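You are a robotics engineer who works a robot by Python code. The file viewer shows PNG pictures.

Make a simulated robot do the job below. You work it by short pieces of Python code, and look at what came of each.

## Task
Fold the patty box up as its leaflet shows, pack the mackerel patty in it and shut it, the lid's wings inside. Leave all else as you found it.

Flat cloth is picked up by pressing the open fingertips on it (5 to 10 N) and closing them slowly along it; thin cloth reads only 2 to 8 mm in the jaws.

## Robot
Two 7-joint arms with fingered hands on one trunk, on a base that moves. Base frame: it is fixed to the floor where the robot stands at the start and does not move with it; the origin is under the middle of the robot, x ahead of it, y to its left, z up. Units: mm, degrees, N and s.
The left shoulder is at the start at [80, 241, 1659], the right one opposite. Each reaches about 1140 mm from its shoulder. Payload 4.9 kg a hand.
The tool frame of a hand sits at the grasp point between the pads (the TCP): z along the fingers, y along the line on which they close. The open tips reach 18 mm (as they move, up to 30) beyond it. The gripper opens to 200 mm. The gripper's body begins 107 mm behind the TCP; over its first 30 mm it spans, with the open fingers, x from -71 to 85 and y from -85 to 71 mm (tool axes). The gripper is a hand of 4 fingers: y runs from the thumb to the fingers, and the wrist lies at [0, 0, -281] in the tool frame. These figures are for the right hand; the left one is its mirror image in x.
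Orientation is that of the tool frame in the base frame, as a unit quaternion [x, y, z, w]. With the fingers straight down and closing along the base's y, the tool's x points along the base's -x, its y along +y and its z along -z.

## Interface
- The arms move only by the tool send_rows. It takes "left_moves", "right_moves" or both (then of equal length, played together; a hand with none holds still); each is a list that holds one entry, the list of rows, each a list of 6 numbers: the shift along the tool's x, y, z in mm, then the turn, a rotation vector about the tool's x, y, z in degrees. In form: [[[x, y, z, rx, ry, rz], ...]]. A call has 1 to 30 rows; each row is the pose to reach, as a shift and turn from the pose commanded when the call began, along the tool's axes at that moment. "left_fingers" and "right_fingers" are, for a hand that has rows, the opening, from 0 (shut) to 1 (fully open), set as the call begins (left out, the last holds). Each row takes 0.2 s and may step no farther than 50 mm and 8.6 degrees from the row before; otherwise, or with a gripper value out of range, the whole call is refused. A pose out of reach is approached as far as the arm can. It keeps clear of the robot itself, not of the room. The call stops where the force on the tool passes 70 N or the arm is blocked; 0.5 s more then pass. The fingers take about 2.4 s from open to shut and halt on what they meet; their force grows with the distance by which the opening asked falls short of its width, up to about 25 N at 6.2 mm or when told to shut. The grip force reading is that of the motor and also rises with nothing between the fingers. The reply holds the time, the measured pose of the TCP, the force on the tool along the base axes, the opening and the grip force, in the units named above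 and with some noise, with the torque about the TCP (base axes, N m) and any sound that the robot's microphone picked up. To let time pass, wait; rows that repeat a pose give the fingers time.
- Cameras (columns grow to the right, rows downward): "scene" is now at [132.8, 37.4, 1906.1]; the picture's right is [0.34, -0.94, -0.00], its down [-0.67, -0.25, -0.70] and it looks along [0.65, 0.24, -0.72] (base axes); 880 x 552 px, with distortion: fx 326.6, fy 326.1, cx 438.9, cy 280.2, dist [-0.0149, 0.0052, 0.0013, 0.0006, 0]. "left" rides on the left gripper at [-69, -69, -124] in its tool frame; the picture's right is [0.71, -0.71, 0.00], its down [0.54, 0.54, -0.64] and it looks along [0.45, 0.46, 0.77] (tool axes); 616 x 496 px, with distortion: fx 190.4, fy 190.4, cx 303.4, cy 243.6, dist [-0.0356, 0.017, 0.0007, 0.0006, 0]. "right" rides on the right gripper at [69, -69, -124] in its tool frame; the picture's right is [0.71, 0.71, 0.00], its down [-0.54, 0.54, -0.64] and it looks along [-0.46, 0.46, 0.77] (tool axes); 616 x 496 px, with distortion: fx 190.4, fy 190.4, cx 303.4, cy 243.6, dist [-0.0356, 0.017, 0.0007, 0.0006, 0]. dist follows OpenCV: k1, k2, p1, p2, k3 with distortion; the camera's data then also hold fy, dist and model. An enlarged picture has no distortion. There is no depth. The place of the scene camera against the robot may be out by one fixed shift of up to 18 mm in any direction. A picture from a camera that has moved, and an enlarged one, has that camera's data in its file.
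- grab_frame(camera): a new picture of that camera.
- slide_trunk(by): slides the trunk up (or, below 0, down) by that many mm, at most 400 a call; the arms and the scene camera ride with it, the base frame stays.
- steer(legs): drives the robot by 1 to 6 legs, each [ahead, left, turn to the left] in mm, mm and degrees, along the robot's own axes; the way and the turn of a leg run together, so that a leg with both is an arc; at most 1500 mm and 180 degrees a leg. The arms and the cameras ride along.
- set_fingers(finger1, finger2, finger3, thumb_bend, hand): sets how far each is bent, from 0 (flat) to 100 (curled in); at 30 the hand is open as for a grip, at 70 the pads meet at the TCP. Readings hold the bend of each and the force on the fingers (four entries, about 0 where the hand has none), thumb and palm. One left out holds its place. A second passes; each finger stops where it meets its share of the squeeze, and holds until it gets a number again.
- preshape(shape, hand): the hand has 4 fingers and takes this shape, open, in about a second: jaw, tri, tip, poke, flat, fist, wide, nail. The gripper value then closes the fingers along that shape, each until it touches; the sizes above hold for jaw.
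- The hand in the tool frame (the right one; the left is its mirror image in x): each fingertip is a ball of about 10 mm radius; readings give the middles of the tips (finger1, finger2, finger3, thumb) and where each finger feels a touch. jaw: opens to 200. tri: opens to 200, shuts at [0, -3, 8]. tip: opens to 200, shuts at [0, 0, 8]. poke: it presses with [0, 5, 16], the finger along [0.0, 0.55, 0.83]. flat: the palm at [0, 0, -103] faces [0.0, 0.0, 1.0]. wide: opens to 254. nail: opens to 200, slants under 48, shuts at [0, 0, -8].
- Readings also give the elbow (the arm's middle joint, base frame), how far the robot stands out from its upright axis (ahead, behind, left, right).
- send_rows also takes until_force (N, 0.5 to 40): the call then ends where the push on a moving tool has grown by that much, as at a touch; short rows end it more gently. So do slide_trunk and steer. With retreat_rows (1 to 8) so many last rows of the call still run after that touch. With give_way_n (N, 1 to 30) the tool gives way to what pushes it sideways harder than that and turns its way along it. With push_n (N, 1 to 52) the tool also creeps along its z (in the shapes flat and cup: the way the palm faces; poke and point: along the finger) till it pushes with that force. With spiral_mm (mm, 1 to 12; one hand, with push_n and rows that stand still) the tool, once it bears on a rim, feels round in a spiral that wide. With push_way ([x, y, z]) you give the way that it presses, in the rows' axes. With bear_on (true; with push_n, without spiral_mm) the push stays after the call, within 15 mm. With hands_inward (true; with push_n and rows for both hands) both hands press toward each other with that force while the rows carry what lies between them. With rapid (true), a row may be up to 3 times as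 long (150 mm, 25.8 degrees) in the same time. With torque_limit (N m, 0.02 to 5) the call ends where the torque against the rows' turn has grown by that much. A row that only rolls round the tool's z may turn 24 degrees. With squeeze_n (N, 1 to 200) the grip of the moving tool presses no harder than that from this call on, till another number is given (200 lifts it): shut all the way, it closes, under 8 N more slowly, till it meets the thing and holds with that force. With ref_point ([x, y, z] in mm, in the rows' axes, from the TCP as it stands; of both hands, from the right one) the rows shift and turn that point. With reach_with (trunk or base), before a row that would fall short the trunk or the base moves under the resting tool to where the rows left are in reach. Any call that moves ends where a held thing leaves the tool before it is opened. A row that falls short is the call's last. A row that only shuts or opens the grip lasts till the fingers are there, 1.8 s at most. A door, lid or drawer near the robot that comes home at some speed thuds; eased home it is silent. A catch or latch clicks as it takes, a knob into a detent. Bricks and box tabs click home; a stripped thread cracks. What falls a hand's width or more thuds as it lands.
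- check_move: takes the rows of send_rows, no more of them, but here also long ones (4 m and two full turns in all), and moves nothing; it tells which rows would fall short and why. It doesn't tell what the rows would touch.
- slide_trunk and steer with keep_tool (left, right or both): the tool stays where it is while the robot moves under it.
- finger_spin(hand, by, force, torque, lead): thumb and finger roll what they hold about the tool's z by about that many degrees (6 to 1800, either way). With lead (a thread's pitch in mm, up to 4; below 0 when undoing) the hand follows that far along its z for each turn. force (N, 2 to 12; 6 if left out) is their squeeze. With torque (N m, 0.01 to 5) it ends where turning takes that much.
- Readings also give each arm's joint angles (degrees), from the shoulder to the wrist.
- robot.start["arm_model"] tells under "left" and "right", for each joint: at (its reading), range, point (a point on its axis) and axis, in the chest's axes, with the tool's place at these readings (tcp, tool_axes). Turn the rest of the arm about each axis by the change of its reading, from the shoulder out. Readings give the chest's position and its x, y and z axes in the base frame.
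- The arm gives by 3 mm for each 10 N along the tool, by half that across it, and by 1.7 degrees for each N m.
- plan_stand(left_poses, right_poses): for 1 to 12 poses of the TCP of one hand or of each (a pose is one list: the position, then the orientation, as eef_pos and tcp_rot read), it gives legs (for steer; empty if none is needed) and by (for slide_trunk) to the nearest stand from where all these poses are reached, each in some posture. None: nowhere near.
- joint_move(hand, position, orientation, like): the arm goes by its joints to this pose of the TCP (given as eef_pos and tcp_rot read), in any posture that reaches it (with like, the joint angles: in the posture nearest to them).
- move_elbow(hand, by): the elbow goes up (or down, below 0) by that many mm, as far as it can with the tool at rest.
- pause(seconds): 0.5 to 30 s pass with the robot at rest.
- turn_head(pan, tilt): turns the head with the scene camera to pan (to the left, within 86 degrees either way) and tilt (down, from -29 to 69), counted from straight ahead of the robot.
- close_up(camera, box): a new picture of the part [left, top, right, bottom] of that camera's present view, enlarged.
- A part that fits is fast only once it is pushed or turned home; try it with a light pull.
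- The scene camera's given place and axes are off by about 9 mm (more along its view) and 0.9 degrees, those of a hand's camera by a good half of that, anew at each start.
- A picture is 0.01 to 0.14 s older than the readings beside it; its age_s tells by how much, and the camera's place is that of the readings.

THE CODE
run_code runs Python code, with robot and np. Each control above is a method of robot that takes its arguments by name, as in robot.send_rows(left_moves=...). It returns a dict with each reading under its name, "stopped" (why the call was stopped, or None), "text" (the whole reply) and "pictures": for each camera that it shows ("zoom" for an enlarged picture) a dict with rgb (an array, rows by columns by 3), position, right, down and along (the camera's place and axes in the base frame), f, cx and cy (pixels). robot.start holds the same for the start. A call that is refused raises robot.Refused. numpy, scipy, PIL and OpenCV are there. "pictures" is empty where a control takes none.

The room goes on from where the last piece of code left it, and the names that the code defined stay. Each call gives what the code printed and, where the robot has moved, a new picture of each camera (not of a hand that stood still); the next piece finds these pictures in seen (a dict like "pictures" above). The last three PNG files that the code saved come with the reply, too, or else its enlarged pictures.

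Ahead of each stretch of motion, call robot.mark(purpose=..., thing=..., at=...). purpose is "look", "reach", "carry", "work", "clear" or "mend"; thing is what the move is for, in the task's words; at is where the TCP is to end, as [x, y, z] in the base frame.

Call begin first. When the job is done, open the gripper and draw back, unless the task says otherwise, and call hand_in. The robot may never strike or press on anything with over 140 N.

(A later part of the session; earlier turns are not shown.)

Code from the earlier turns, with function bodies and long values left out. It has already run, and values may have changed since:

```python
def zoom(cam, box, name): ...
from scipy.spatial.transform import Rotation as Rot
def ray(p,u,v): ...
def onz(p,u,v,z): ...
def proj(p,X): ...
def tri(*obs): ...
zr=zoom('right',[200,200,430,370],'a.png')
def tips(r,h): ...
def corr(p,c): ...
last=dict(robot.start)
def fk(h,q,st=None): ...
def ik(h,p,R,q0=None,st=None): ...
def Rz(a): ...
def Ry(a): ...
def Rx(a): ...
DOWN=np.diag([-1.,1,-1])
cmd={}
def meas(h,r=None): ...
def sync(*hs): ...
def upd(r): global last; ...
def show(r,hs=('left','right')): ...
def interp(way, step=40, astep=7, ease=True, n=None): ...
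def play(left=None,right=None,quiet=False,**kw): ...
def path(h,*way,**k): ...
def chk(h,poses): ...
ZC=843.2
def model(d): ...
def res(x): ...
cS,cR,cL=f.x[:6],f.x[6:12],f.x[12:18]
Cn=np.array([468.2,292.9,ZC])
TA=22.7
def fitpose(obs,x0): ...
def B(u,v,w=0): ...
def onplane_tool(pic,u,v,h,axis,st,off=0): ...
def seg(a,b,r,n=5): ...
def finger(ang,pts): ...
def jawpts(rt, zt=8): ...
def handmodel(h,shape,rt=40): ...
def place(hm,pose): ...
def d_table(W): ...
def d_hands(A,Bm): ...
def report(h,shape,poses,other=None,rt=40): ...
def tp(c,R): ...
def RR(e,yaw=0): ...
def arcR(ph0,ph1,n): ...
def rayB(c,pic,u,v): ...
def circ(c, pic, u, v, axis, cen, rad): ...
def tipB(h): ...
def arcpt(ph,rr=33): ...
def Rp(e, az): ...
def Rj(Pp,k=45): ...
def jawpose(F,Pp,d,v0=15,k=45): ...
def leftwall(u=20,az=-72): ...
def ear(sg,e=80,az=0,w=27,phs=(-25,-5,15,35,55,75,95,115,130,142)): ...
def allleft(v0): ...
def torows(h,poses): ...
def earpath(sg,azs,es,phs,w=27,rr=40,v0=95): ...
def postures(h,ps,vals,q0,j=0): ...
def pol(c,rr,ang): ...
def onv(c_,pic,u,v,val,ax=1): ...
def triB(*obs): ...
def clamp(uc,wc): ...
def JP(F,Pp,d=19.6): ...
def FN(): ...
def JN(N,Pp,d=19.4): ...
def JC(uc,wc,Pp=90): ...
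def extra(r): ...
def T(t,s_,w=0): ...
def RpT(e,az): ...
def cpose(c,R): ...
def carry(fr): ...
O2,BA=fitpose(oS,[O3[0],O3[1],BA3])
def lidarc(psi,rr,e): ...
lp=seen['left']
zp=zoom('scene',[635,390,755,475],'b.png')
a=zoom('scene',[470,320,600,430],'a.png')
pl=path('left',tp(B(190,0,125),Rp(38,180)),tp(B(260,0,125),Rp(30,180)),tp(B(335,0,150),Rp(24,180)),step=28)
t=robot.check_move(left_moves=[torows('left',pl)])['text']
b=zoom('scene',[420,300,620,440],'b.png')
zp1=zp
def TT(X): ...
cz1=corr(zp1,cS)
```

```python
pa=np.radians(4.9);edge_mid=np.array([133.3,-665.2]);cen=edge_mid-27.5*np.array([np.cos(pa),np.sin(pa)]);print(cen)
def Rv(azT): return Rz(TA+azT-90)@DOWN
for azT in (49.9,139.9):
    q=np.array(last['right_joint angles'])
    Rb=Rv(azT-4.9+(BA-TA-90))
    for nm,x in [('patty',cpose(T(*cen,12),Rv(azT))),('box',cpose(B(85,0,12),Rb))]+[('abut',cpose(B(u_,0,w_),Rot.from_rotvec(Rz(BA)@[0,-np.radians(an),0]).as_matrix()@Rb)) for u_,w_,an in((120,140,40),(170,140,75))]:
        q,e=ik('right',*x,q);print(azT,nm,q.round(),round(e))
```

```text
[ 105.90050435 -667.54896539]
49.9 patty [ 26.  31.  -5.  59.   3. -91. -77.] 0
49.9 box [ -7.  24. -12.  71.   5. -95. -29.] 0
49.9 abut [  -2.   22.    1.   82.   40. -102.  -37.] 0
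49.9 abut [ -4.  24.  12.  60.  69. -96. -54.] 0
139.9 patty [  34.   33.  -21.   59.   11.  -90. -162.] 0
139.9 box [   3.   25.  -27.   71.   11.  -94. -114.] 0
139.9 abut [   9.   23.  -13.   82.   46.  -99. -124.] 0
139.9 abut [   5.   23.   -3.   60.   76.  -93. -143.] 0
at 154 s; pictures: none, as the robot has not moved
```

```python
Rpat=Rv(49.9)
p,R=cmd['right']
robot.mark(purpose='clear',thing='patty box',at=list(p+[0,0,60]))
r=play(right=[(p,R),(p+[0,0,3],R),(p+[0,0,18],R),(p+[0,0,45],R)],right_fingers=0.2,quiet=True)
pr=path('right',(p+[0,0,70]+Rz(TA)@[5,-25,0],R),cpose(T(85,-480,115),Rp(82,0)@Rz(5)),cpose(T(cen[0],cen[1]+25,85),Rpat),cpose(T(*cen,55),Rpat),step=40,astep=8.3)
t=robot.check_move(right_moves=[torows('right',pr)])['text'];print(t,len(pr))
if 'short' not in t:
    robot.mark(purpose='reach',thing='mackerel patty',at=list(T(*cen,20)))
    r=play(right=pr,right_fingers=0.43);print(r['right_fingertips'],r['right_joint angles'])
    a=zoom('scene',[630,370,770,480],'a.png')
    b=zoom('right',[130,60,490,350],'b.png')
    c=zoom('scene',[440,300,600,440],'c.png')
```

```text
every row is in reach
right fingertips at the last pose, as now bent (base frame): [[791.0, -272.0, 897.0], [835.0, -248.0, 898.0], [858.0, -292.0, 897.0], [814.0, -315.0, 897.0]] 14
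t 160.6 stopped: None
left [606.8, 360.5, 999.0] F [0.4, 0.1, 0.8] M [0.01, 0.02, -0.02] gap 0.0 ff [0.1, 0.1, 0.0, 0.0, 0.0, 0.0]
right [824.7, -282.0, 904.8] F [-0.7, -0.6, -0.3] M [0.0, -0.03, -0.01] gap 108.8 ff [0.0, 0.0, 0.1, 0.0, 0.0, 0.0]
[[63.6, -0.1, 8.7], [-0.2, 64.2, 7.4], [-64.0, 0.0, 8.0], [-0.3, -64.4, 7.6]] [25.0, 30.6, -3.7, 67.0, 2.0, -97.2, -78.0]
at 161 s; pictures: scene, right, a.png, b.png, c.png
```

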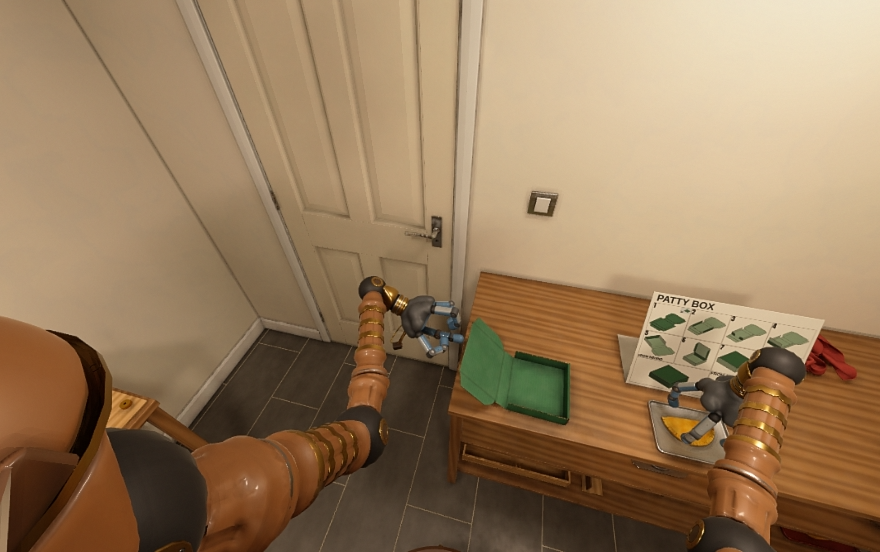

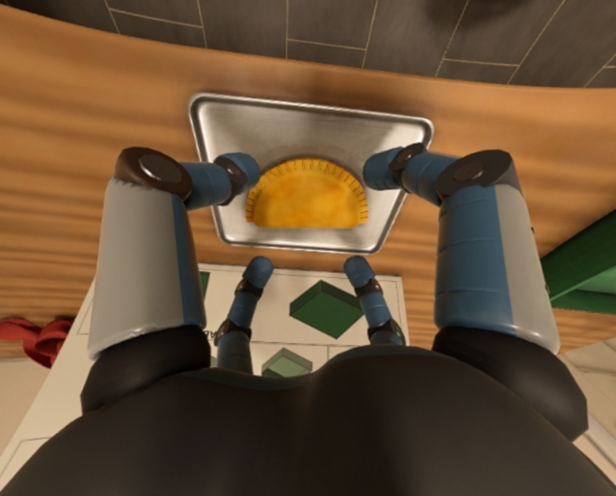

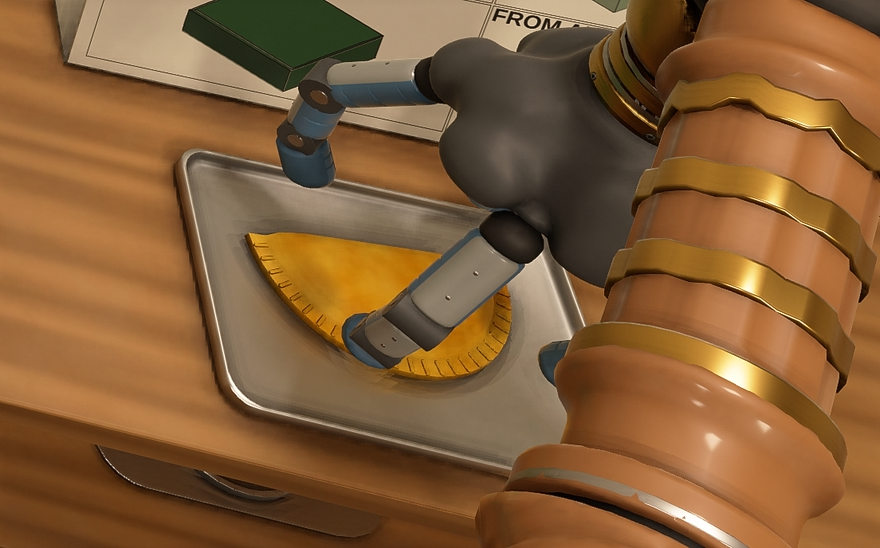

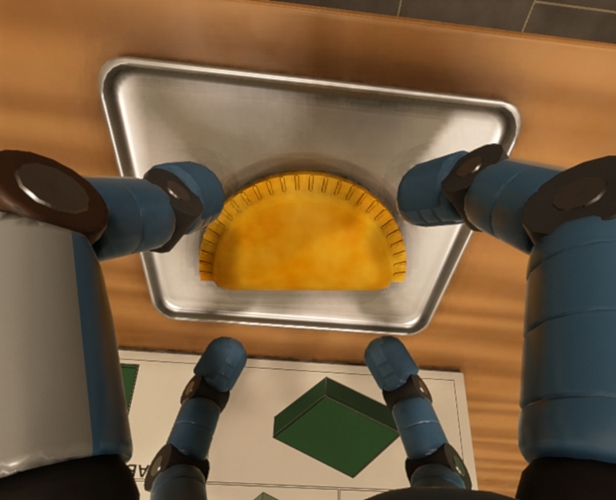

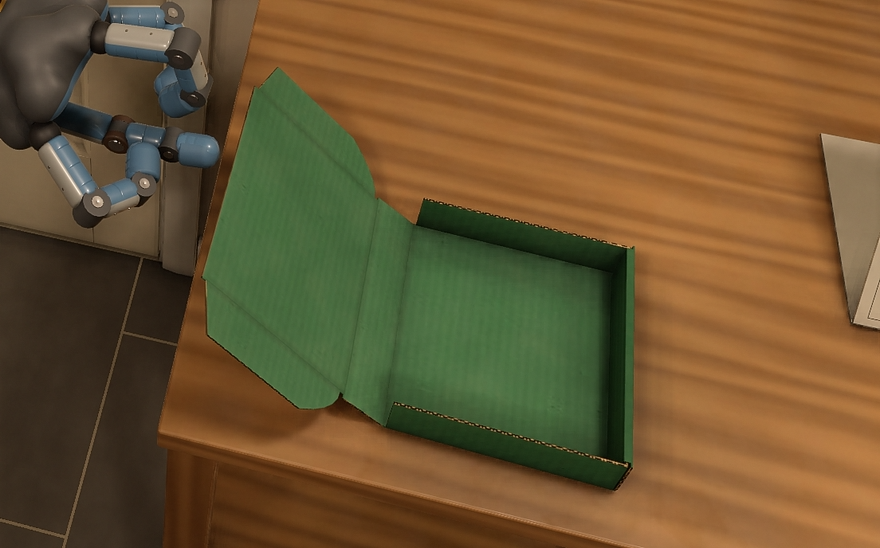

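```python
cb=corr(b,cR)
pp_=[TT(onz(cb,u,v,ZC+7)) for u,v in((200,280),(405,282),(303,172))];print(pp_, TT(meas('right')[0]))
oS=[('S',c,'baseBR',416,225),('S',c,'baseBL',386,427),('S',c,(-1.5,91.2,-1.8),615,489),('S',c,(-1,-91.2,42.5),633,247),('S',c,(165,-91.2,40),424,199),('S',c,(165,91.2,40),395,403)]
O2,BA=fitpose(oS,[O2[0],O2[1],BA])
mid=(pp_[0]+pp_[1])[:2]/2;cen2=mid-27.5*np.array([np.cos(pa),np.sin(pa)]);print(cen,cen2)
cen=(cen+cen2)/2
r=play(right=path('right',cpose(T(*cen,20),Rpat),step=14),quiet=True)
p,R=cmd['right']
r=play(right=[(p+[0,0,-z],R) for z in np.arange(2,17,2)],until_force=1.5);print(TT(meas('right')[0]),r['right_fingertips'])
b=zoom('right',[130,60,490,350],'b.png')
```

```text
[array([ 136. , -732.1,    7. ]), array([ 125.3, -596.4,    7. ]), array([  62.4, -670.7,    7. ])] [ 107.  -667.9   61.6]
pose [717.7  37.2 110.5] res [0.6 0.5 1.7 1.1 1.  0.8]
[ 105.90050435 -667.54896539] [ 103.25050435 -666.59896539]
t 163.3 stopped: stopped in row 5 (right hand): the force on the tool changed by as much as was asked; the commanded pose now lies on the row's line, as far along as the tool got
left [606.9, 360.5, 998.9] F [-0.3, -0.4, 0.0] M [0.05, 0.0, 0.02] gap 0.0 ff [0.0, 0.0, 0.0, 0.0, 0.1, 0.0]
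right [823.2, -279.3, 863.7] F [-1.3, 0.5, 1.1] M [0.02, 0.0, 0.03] gap 108.9 ff [0.0, 0.6, 0.1, 0.0, 0.1, 0.0]
  >> right_touch: [-, [-0.3, 64.4, 19.6], -, -]
[ 106.7 -664.9   20.5] [[63.6, -0.1, 8.7], [-0.2, 64.2, 7.4], [-64.0, 0.0, 8.0], [-0.3, -64.4, 7.6]]
at 163 s; pictures: scene, right, b.png
```

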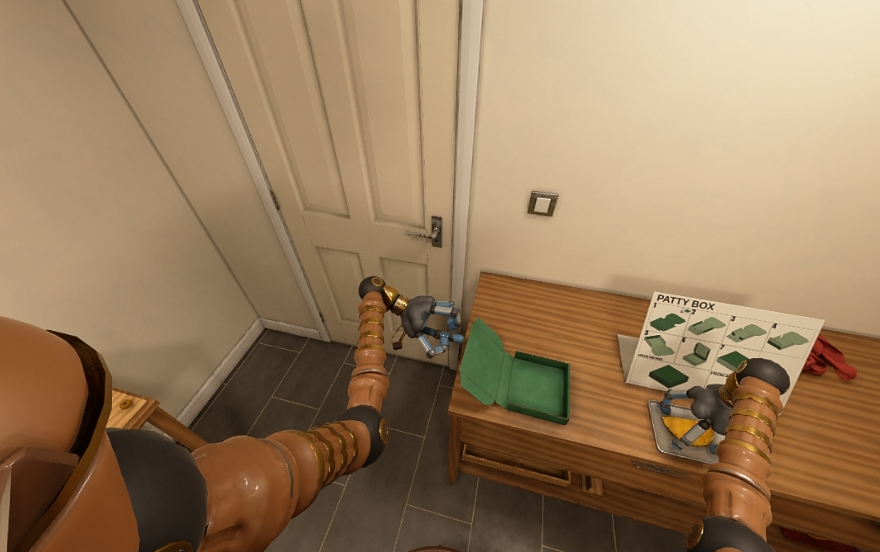

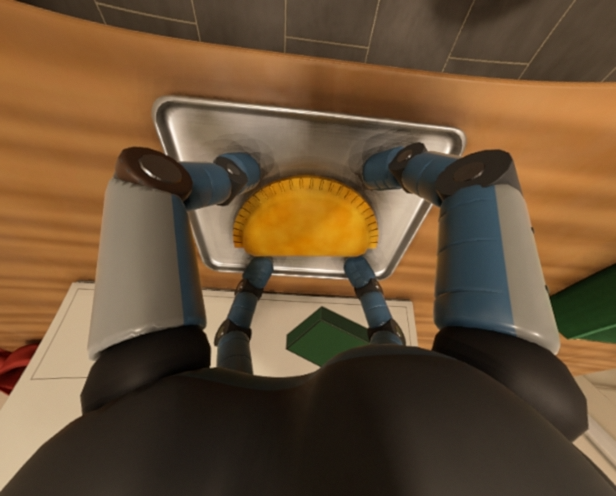

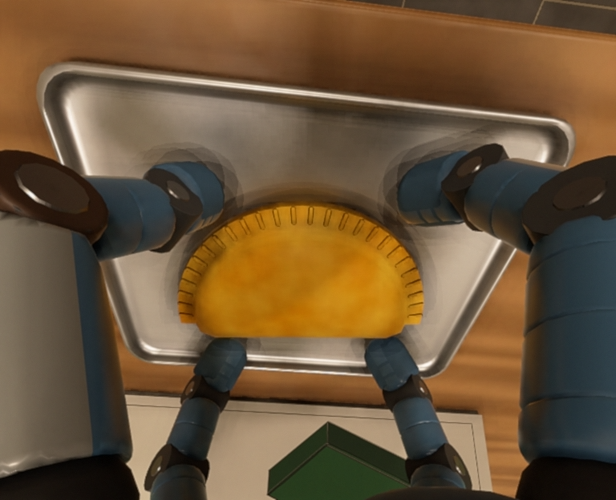

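```python
p,R=meas('right');cmd['right']=(p,R)
pg=p+Rz(TA)@[-2,-1,0.3]
r=play(right=[(pg,Rpat)]*6,right_fingers=0.0,squeeze_n=8);print(r['right_fingertips'],r.get('right_touch'),r['right_gripper_force'])
a=zoom('right',[130,60,490,350],'a.png')
if 60<r['right_finger_gap']<100:
    robot.mark(purpose='carry',thing='mackerel patty',at=list(B(86,0,21)))
    r=play(right=[(pg+[0,0,z],Rpat) for z in (4,10,18,26)]);print(r['right_fingertips'],r.get('right_touch'))
    b=zoom('right',[130,60,490,350],'b.png')
    c=zoom('scene',[630,370,770,480],'c.png')
```

```text
t 165.0 stopped: None
left [606.8, 360.6, 999.0] F [-0.1, -0.5, -0.7] M [-0.01, 0.03, -0.03] gap 0.0 ff [0.1, 0.0, 0.1, 0.1, 0.0, 0.0]
right [821.9, -281.9, 865.5] F [0.3, 0.0, 0.9] M [0.0, 0.01, 0.02] gap 81.9 ff [1.5, 1.7, 0.9, 0.0, 1.2, 0.0]
  >> right_touch: [[44.8, 1.2, 12.7], [5.6, 43.5, 9.8], [-42.6, -5.8, 9.9], [-1.0, -45.2, 13.1]]
[[50.5, 0.5, 7.8], [-1.2, 49.0, 8.1], [-48.3, 0.8, 7.5], [0.1, -51.8, 8.1]] [[44.8, 1.2, 12.7], [5.6, 43.5, 9.8], [-42.6, -5.8, 9.9], [-1.0, -45.2, 13.1]] 8.3
t 166.3 stopped: stopped in row 4 (right hand): the held thing left the tool; the commanded pose is now the measured one
left [606.8, 360.6, 998.9] F [0.0, -0.2, -0.3] M [0.01, 0.02, -0.01] gap 0.0 ff [0.0, 0.0, 0.1, 0.0, 0.1, 0.0]
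right [822.2, -283.6, 880.9] F [-0.3, 0.6, 3.1] M [0.02, -0.05, 0.0] gap 66.7 ff [0.1, 1.1, 1.1, 0.0, 0.1, 0.0]
  >> right_touch: [-, [5.9, 28.3, 14.9], [-31.8, -6.2, 14.8], -]
[[33.7, 0.6, 5.4], [0.1, 32.4, 4.1], [-34.0, 0.4, 3.3], [-0.3, -39.5, 4.9]] [None, [5.9, 28.3, 14.9], [-31.8, -6.2, 14.8], None]
at 167 s; pictures: scene, right, a.png, b.png, c.png
```

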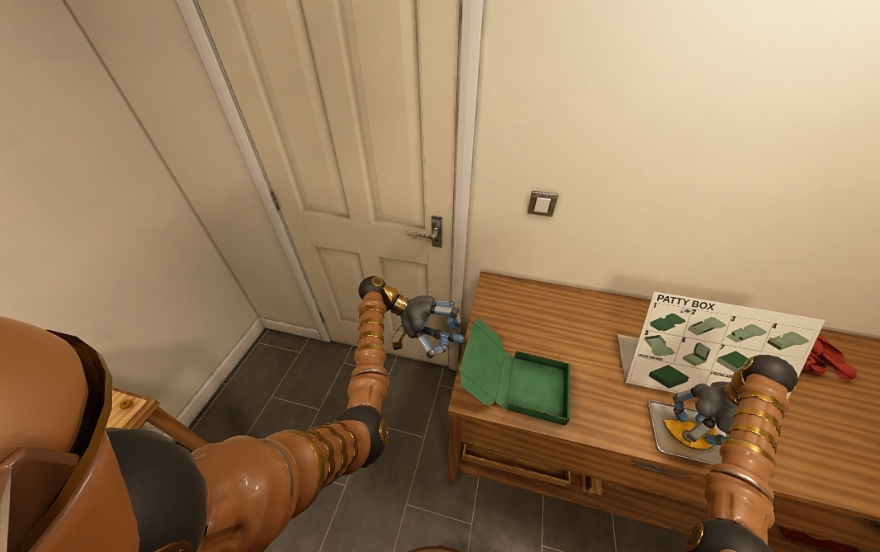

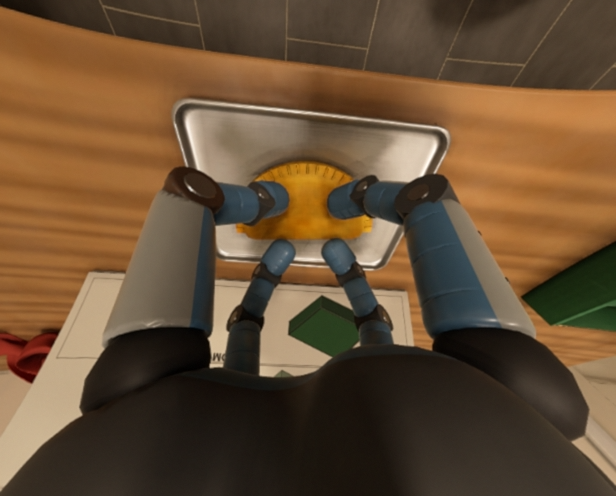

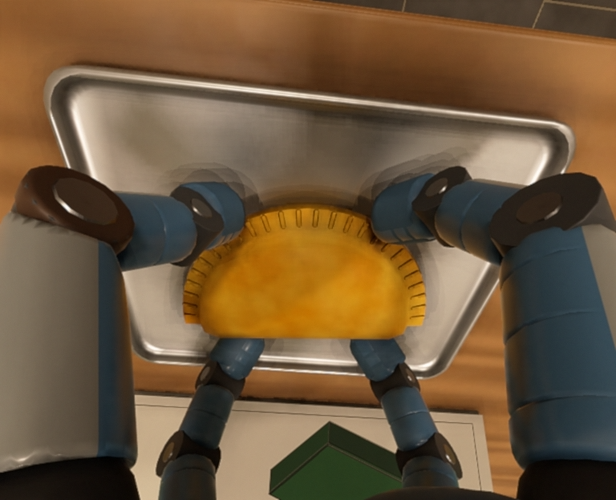

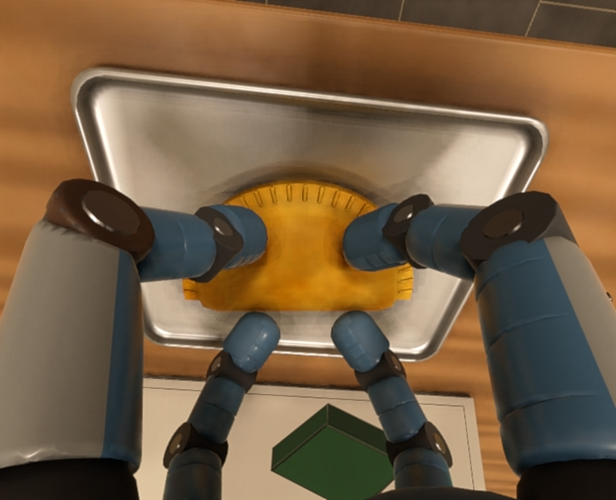

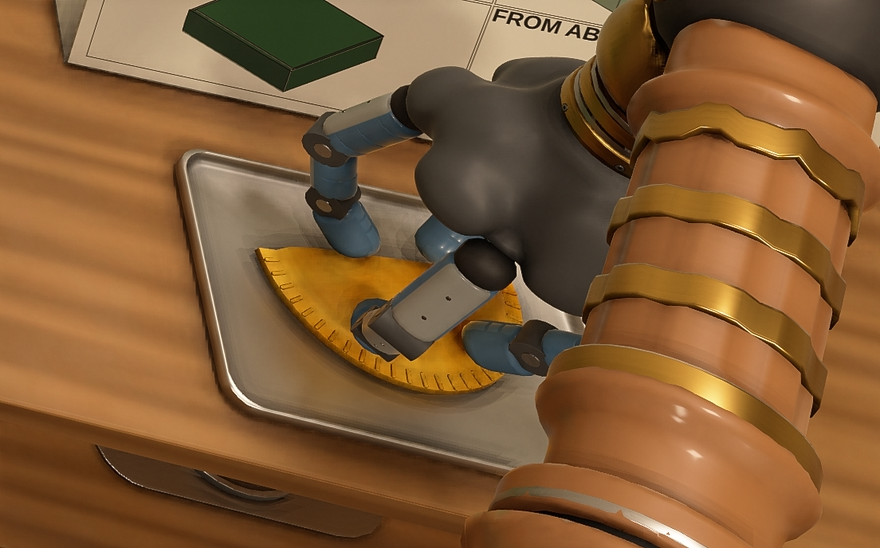

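```python
sync('right');p,R=cmd['right']
robot.mark(purpose='mend',thing='mackerel patty',at=list(T(*cen,20)))
r=play(right=[(p+[0,0,3],Rpat)]*4,right_fingers=0.42,quiet=True)
b=zoom('right',[130,60,490,350],'b.png')
c=zoom('scene',[640,400,740,465],'c.png')
```

```text
at 168 s; pictures: scene, right, b.png, c.png
```

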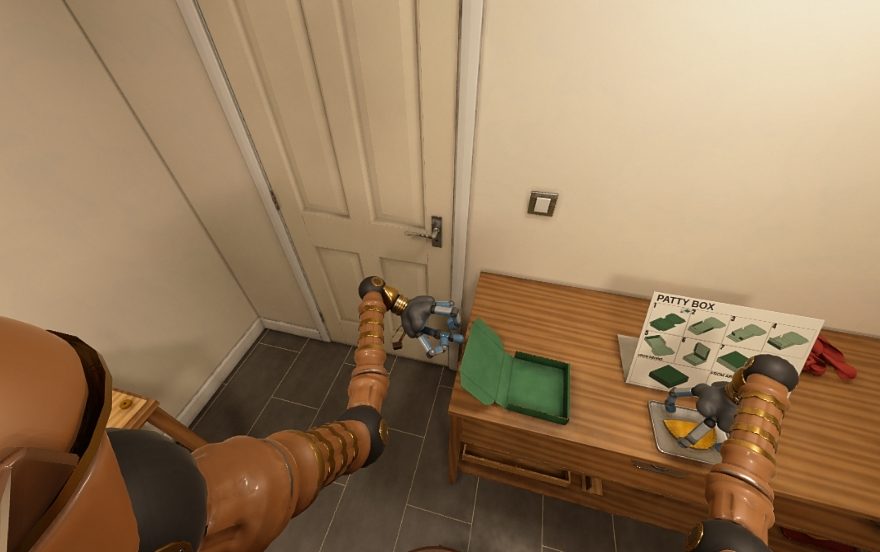

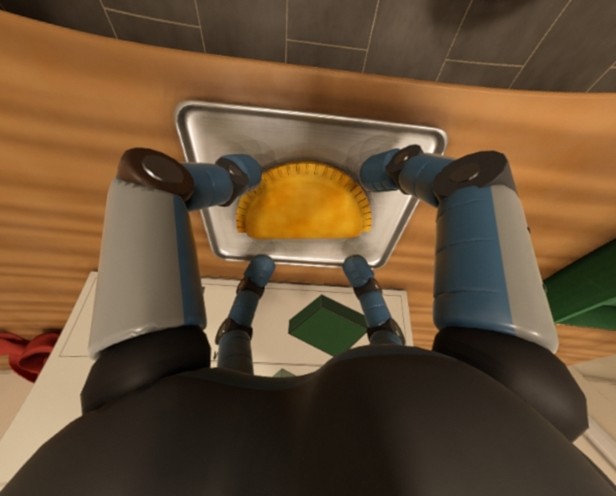

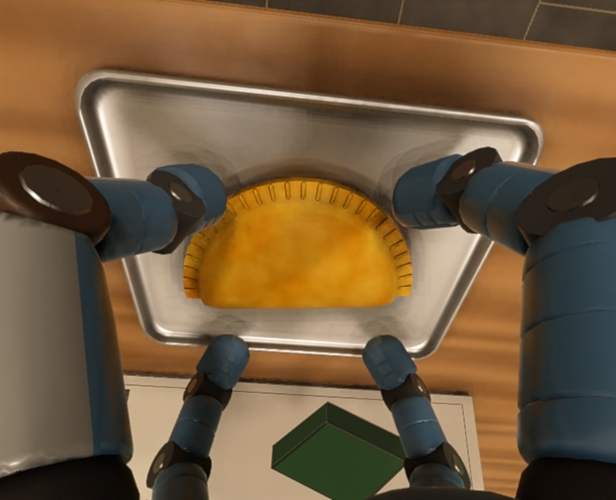

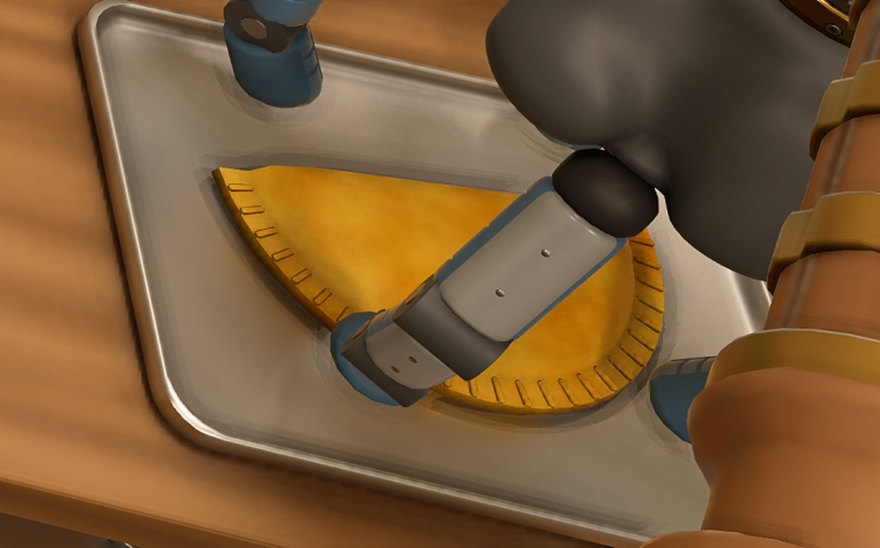

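```python
cb=corr(b,cR)
pp_=[TT(onz(cb,u,v,ZC+7)) for u,v in((186,297),(411,295),(300,177))];print(pp_, TT(meas('right')[0]))
print([TT(onz(cb,300,307,ZC+w)) for w in (12,16,20)])
e_=(pp_[0]-pp_[1])[:2];pa=np.arctan2(e_[0],-e_[1]);print(np.degrees(pa))
mid=(pp_[0]+pp_[1])[:2]/2;cen=mid-27*np.array([np.cos(pa),np.sin(pa)]);print(cen)
Rpat=Rv(45+np.degrees(pa))
pg=T(*cen,21.5)
r=play(right=path('right',(pg+[0,0,8],Rpat),(pg,Rpat),step=7),quiet=True)
r=play(right=[(pg,Rpat)]*3,push_n=4);print(TT(meas('right')[0]))
sync('right')
r=play(right=[cmd['right']]*8,right_fingers=0.0,squeeze_n=20,push_n=4);print(TT(meas('right')[0]),r['right_fingertips'],r['right_gripper_force'])
a=zoom('right',[130,60,490,350],'a.png')
```

```text
[array([ 131.3, -735.9,    7. ]), array([ 117.4, -598.9,    7. ]), array([  54.9, -672.6,    7. ])] [ 103.8 -666.8   40.6]
[array([ 128.8, -665.8,   12. ]), array([ 125.7, -666.1,   16. ]), array([ 122.5, -666.4,   20. ])]
5.793396431992372
[  97.48790657 -670.12542408]
t 169.7 stopped: None
left [606.6, 360.7, 998.9] F [0.6, 0.1, -0.5] M [0.03, 0.0, -0.04] gap 0.0 ff [0.0, 0.0, 0.0, 0.0, 0.1, 0.0]
right [816.8, -287.7, 862.4] F [-0.2, -0.5, 3.8] M [0.02, -0.01, 0.02] gap 106.3 ff [1.5, 0.6, 1.0, 0.1, 0.0, 0.1]
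  >> right_touch: [[63.3, -2.0, 19.0], [2.5, 63.3, 20.2], [-62.4, -1.3, 19.2], -]
[  97.5 -670.2   19.2]
t 172.5 stopped: None
left [606.5, 360.8, 999.0] F [0.0, 0.1, 0.1] M [-0.01, 0.0, -0.02] gap 0.0 ff [0.0, 0.1, 0.0, 0.0, 0.1, 0.1]
right [817.9, -288.7, 867.4] F [0.6, 1.4, 7.5] M [-0.24, 0.16, 0.04] gap 78.3 ff [15.4, 12.7, 11.0, 0.1, 14.1, 0.1]
  >> right_touch: [[44.5, 2.4, 17.4], [2.2, 37.5, 10.4], [-38.3, -2.1, 11.1], [-2.7, -44.4, 13.9]]
[  98.2 -671.5   24.2] [[46.1, -2.7, 6.2], [-2.4, 42.5, 6.1], [-41.7, 3.3, 6.1], [-0.3, -45.7, 6.2]] 19.7
at 173 s; pictures: scene, right, a.png
```

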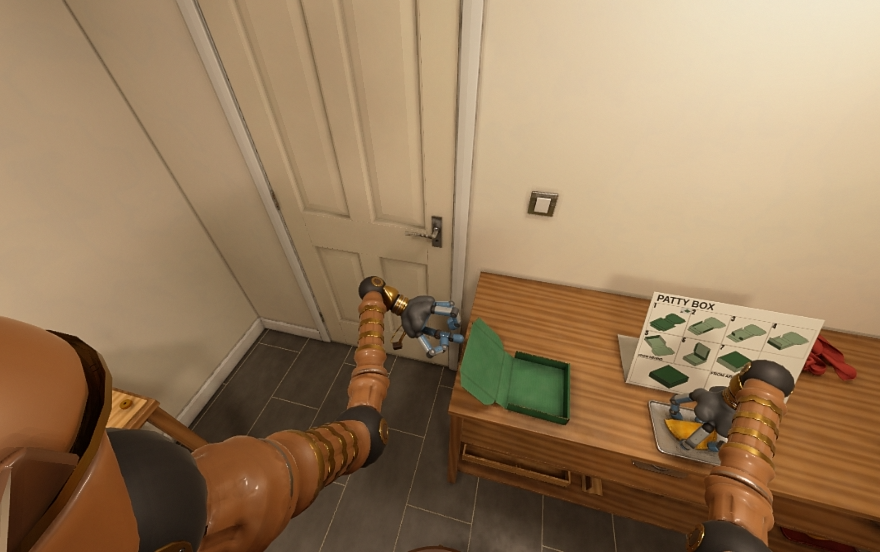

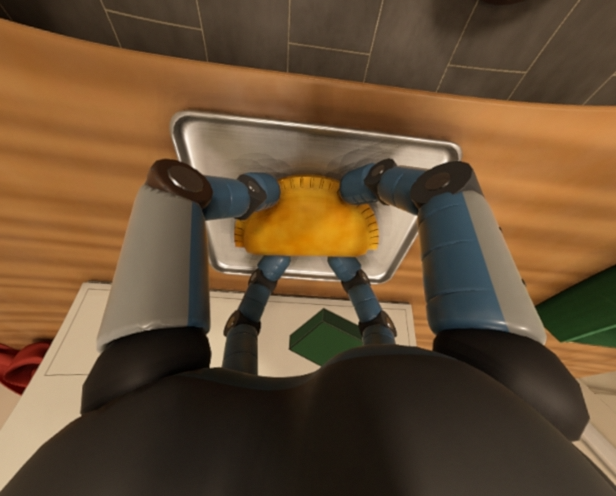

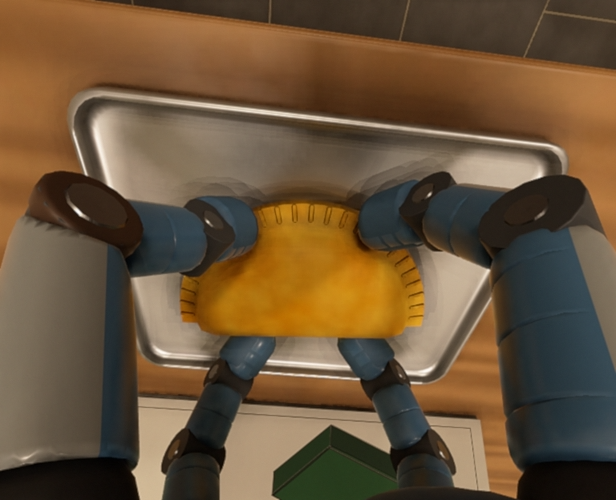

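```python
sync('right');p,R=cmd['right']
r=play(right=[(p+[0,0,z],R) for z in (2,5,8,11,11)]);print(TT(meas('right')[0]),r['right_fingertips'],r['right_gripper_force'])
a=zoom('right',[130,60,490,350],'a.png')
c=zoom('scene',[640,400,740,465],'c.png')
```

```text
t 173.9 stopped: None
left [606.7, 360.8, 999.1] F [-0.2, -0.6, -0.1] M [0.01, 0.02, 0.01] gap 0.0 ff [0.1, 0.0, 0.0, 0.0, 0.0, 0.1]
right [817.5, -289.0, 875.7] F [-0.4, 1.0, 2.6] M [-0.27, -0.05, 0.05] gap 73.9 ff [13.2, 10.0, 9.1, 0.1, 8.3, 0.1]
  >> right_touch: [[44.2, -0.4, 18.1], [-2.0, 31.7, 11.5], [-31.3, 0.5, 13.3], [-5.0, -39.2, 13.3]]
[  97.7 -671.6   32.5] [[44.8, -5.2, 7.2], [-6.5, 35.6, 4.2], [-35.9, 5.2, 3.1], [0.0, -39.1, 3.8]] 20.6
at 174 s; pictures: scene, right, a.png, c.png
```

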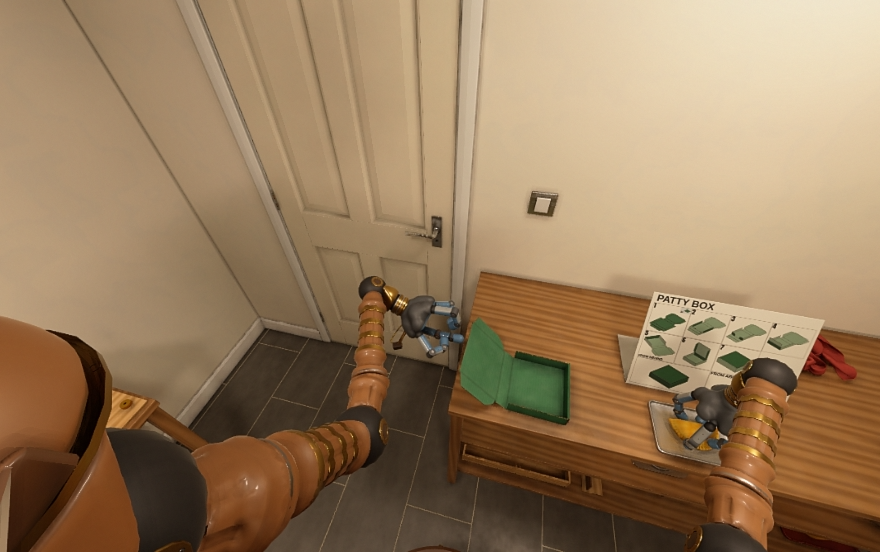

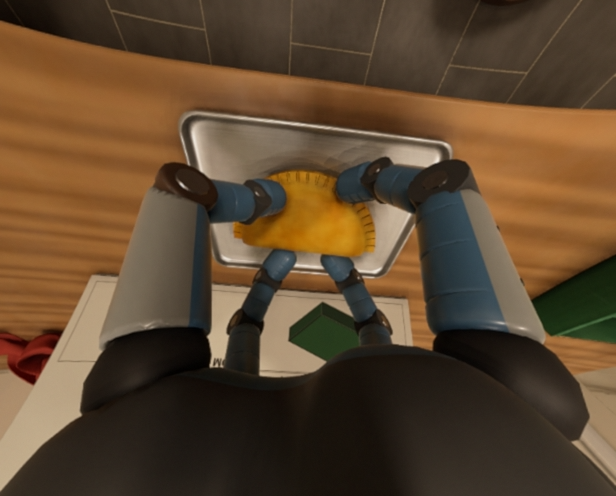

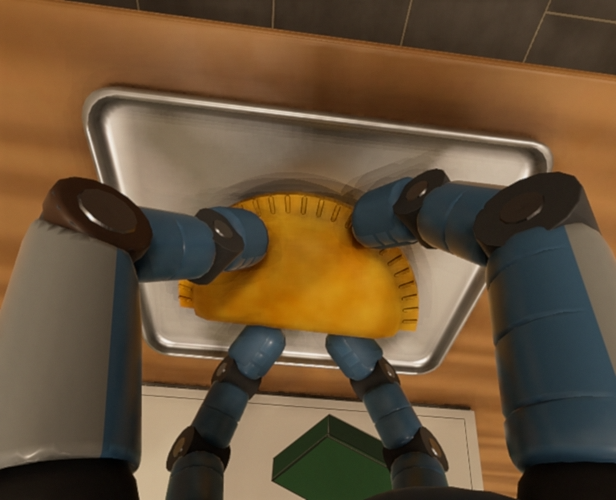

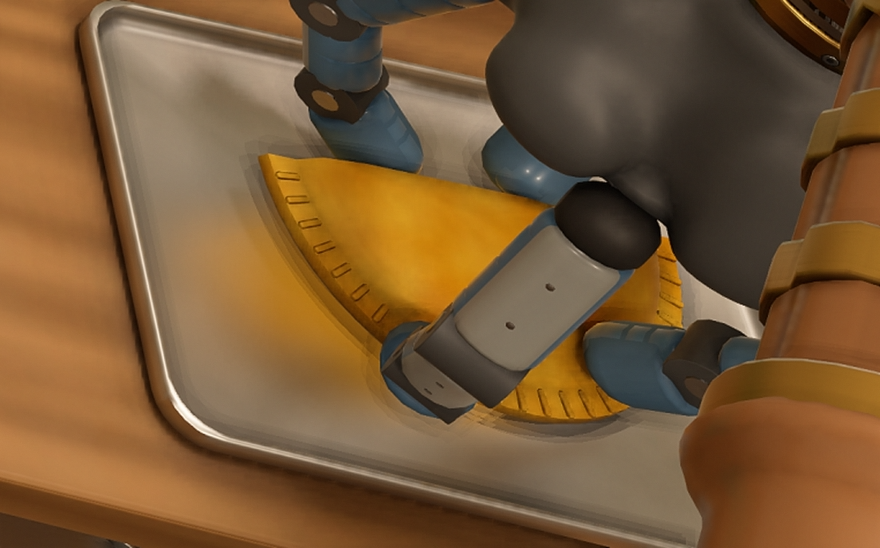

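```python
a=zoom('right',[215,140,395,290],'a.png')
c=zoom('scene',[660,410,725,460],'c.png')
l=zoom('left',[150,100,330,260],'b.png')
print(last['text'])
```

```text
time: 173.9
left_eef_pos: [606.7, 360.8, 999.1]
left_tcp_rot: [0.828, 0.135, 0.088, 0.537]
left_ft_force: [-0.2, -0.6, -0.1]
left_moment: [0.01, 0.02, 0.01]
left_finger_gap: 0.0
left_gripper_force: 0.1
left_shape: poke
left_bend: [75.0, 75.0, 75.0, 82.0]
left_finger forces: [0.1, 0.0, 0.0, 0.0, 0.0, 0.1]
left_fingertips: [[-34.7, 0.6, -38.1], [0.3, 34.0, -37.9], [35.5, 0.5, -38.0], [0.0, -0.9, 7.9]]
left_joint angles: [-2.8, 24.1, 31.4, 70.5, 52.2, -112.7, -99.6]
left_elbow: [214.8, 323.9, 1144.0]
right_eef_pos: [817.5, -289.0, 875.7]
right_tcp_rot: [0.144, 0.99, -0.004, 0.002]
right_ft_force: [-0.4, 1.0, 2.6]
right_moment: [-0.27, -0.05, 0.05]
right_finger_gap: 73.9
right_gripper_force: 20.6
right_shape: wide
right_bend: [56.0, 61.0, 61.0, 56.0]
right_finger forces: [13.2, 10.0, 9.1, 0.1, 8.3, 0.1]
right_fingertips: [[44.8, -5.2, 7.2], [-6.5, 35.6, 4.2], [-35.9, 5.2, 3.1], [0.0, -39.1, 3.8]]
right_touch: [[44.2, -0.4, 18.1], [-2.0, 31.7, 11.5], [-31.3, 0.5, 13.3], [-5.0, -39.2, 13.3]]
right_joint angles: [25.7, 29.4, -4.1, 65.0, 1.5, -93.9, -79.0]
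right_elbow: [397.3, -246.4, 1169.7]
right joints allow a turn about the tool's z of: [270.0, -100.0]
trunk travel left (down, up): [-558.0, 282.0]
robot x, y, heading: [-0.2, 0.8, 16.6]
stands out: [790.0, 300.0, 492.0, 595.0]
chest position: [6.1, 3.0, 1539.7]
chest axes: [[0.9587, 0.2845, -0.0043], [-0.2845, 0.9587, 0.0003], [0.0042, 0.001, 1.0]]
head pan, tilt: [20.1, 45.6]
at 174 s; pictures: a.png, c.png, b.png
```

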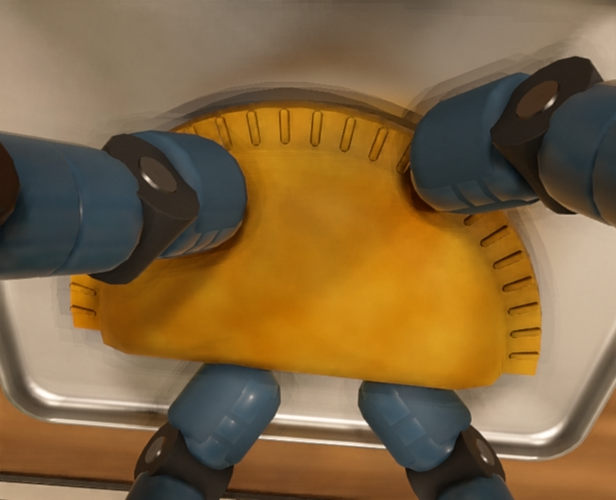

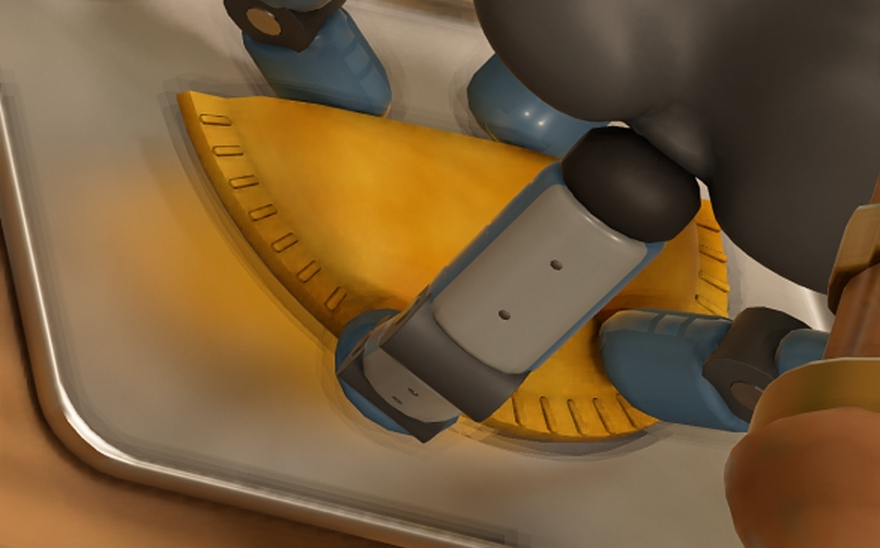

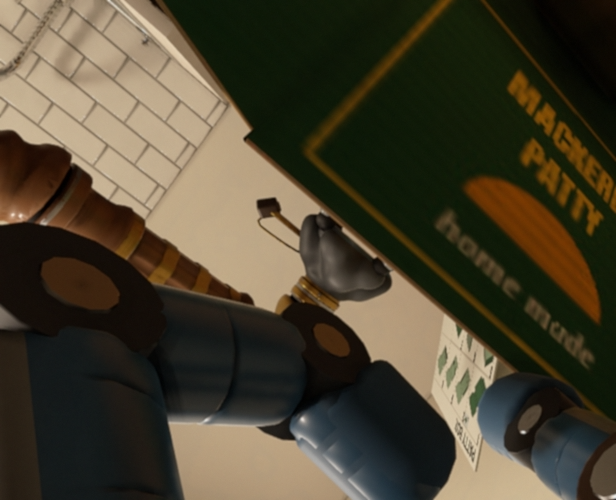

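```python
print('corners',TT(tri((corr(c,cS),190,91),(corr(a,cR),536,375))[0]),TT(tri((corr(c,cS),711,201),(corr(a,cR),74,326))[0]))
p,R=cmd['right']
r=play(right=[(p+[0,0,-z],R) for z in (3,5,6,6,6)],right_fingers=0.42,squeeze_n=11)
b=zoom('right',[130,60,490,350],'b.png')
c=zoom('scene',[640,400,740,465],'c.png')
```

```text
corners [ 115.5 -605.7   29. ] [ 131.6 -742.4    5. ]
t 175.0 stopped: None
left [606.7, 360.5, 999.2] F [-0.3, -0.7, 0.0] M [0.05, -0.03, 0.04] gap 0.0 ff [0.0, 0.1, 0.0, 0.1, 0.1, 0.0]
right [817.7, -289.0, 870.0] F [-0.7, -0.1, -0.1] M [-0.01, -0.01, 0.02] gap 107.0 ff [0.1, 0.0, 0.0, 0.1, 0.0, 0.0]
at 175 s; pictures: scene, right, b.png, c.png
```

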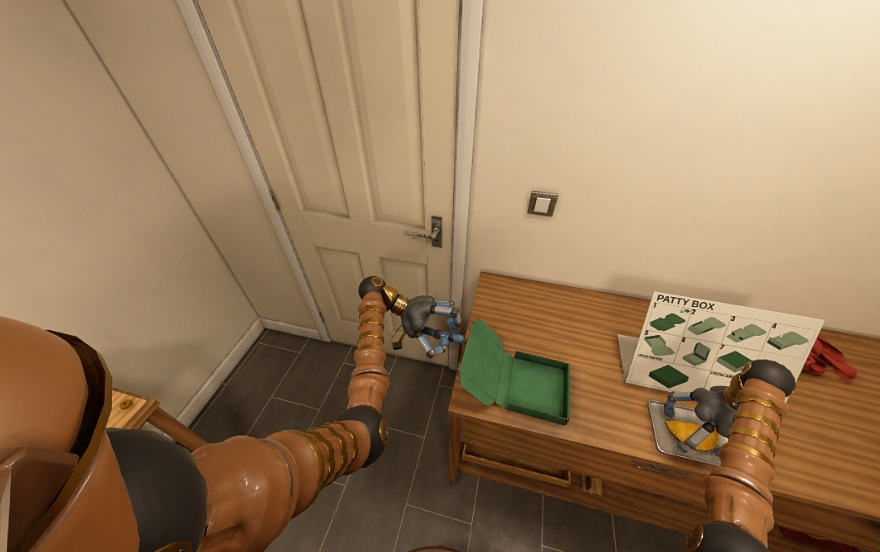

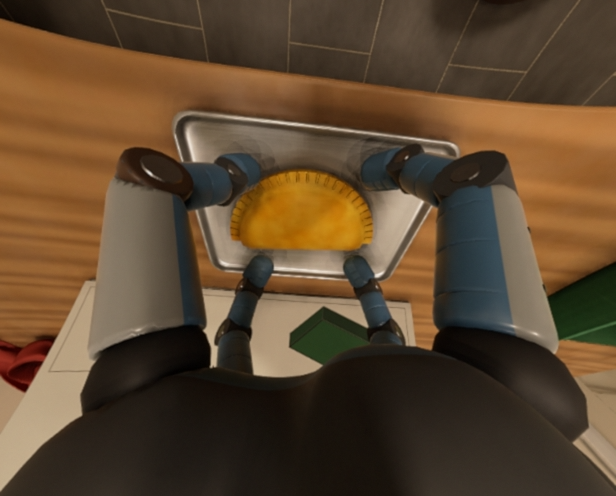

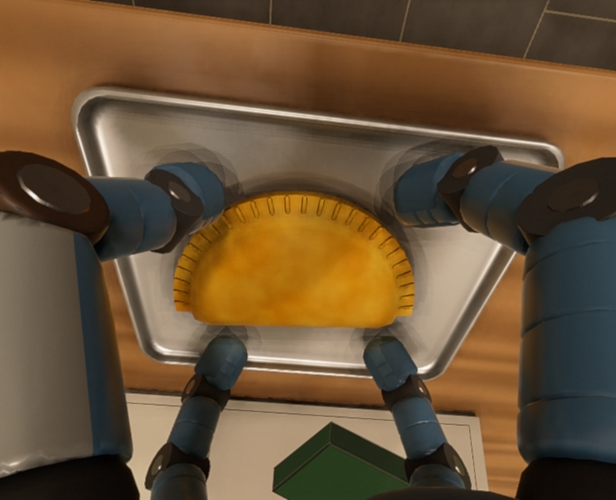

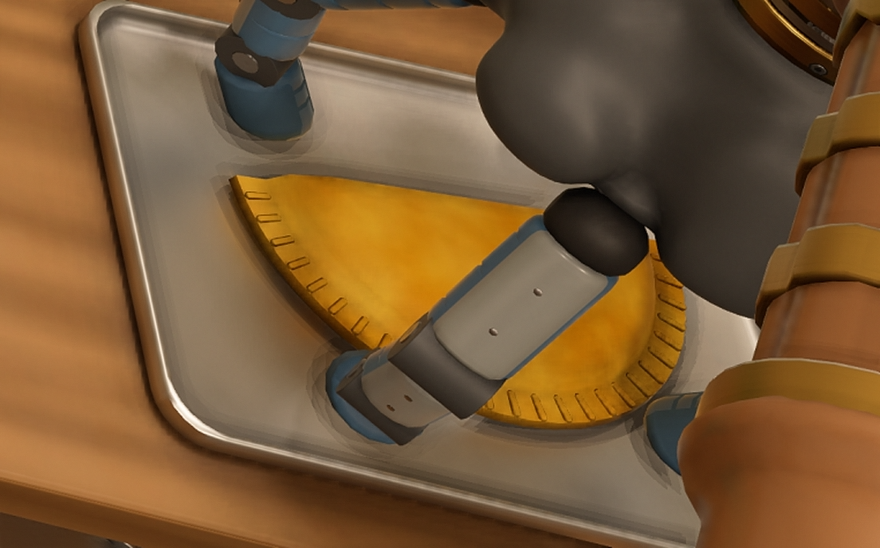

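```python
cb=corr(b,cR)
pp_=[TT(onz(cb,u,v,ZC+7)) for u,v in((177,310),(411,315),(297,192))];print(pp_, TT(meas('right')[0]))
e_=(pp_[0]-pp_[1])[:2];pa=np.arctan2(e_[0],-e_[1]);print(np.degrees(pa))
mid=(pp_[0]+pp_[1])[:2]/2;cen=mid-27*np.array([np.cos(pa),np.sin(pa)]);print(cen)
Rpat=Rot.from_rotvec(Rz(TA+np.degrees(pa))@[0,np.radians(-1.0),0]).as_matrix()@Rv(45+np.degrees(pa))
print('tip heights',(np.array([[62,0,8],[0,62,8]])@Rpat.T)[:,2])
sync('right')
pg=T(*cen,20.5)
r=play(right=[(pg+[0,0,3],Rpat)]+[(pg,Rpat)]*4,push_n=5);print(TT(meas('right')[0]))
sync('right')
r=play(right=[cmd['right']]*8,right_fingers=0.0,squeeze_n=11);print(TT(meas('right')[0]),r['right_fingertips'],r['right_gripper_force'])
a=zoom('right',[215,140,395,290],'a.png')
```

```text
[array([ 126. , -739.7,    7. ]), array([ 115.7, -604. ,    7. ]), array([  52.1, -676.7,    7. ])] [  97.9 -671.7   26.8]
4.340582965597992
[  93.92744206 -673.89349555]
tip heights [-8.76390589 -7.23365723]
t 176.2 stopped: None
left [606.9, 360.7, 998.9] F [-0.3, 0.2, -0.6] M [-0.01, 0.02, 0.0] gap 0.0 ff [0.1, 0.0, 0.0, 0.0, 0.0, 0.0]
right [814.5, -292.3, 864.4] F [1.2, 0.3, 5.1] M [0.04, 0.34, 0.03] gap 107.0 ff [5.2, 0.0, 0.0, 0.0, 0.3, 0.0]
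  >> right_touch: [[62.9, -3.2, 18.9], -, -, [3.2, -66.7, 18.6]]
[  93.6 -673.5   21.2]
t 178.3 stopped: None
left [606.5, 360.8, 999.1] F [-0.2, -0.2, -0.1] M [0.01, 0.01, 0.02] gap 0.0 ff [0.0, 0.1, 0.0, 0.0, 0.0, 0.1]
right [814.4, -291.5, 865.1] F [-1.0, 0.6, 6.3] M [0.02, 0.23, 0.01] gap 86.0 ff [6.0, 0.7, 0.4, 0.0, 1.0, 0.0]
  >> right_touch: [[46.6, -2.5, 17.9], [5.6, 45.3, 9.5], [-45.4, -6.3, 10.0], [0.5, -51.2, 14.8]]
[  93.9 -672.7   21.9] [[48.8, 0.4, 8.2], [-0.6, 50.2, 7.6], [-53.0, 0.4, 7.3], [-0.5, -54.1, 8.3]] 5.0
at 178 s; pictures: scene, right, a.png
```

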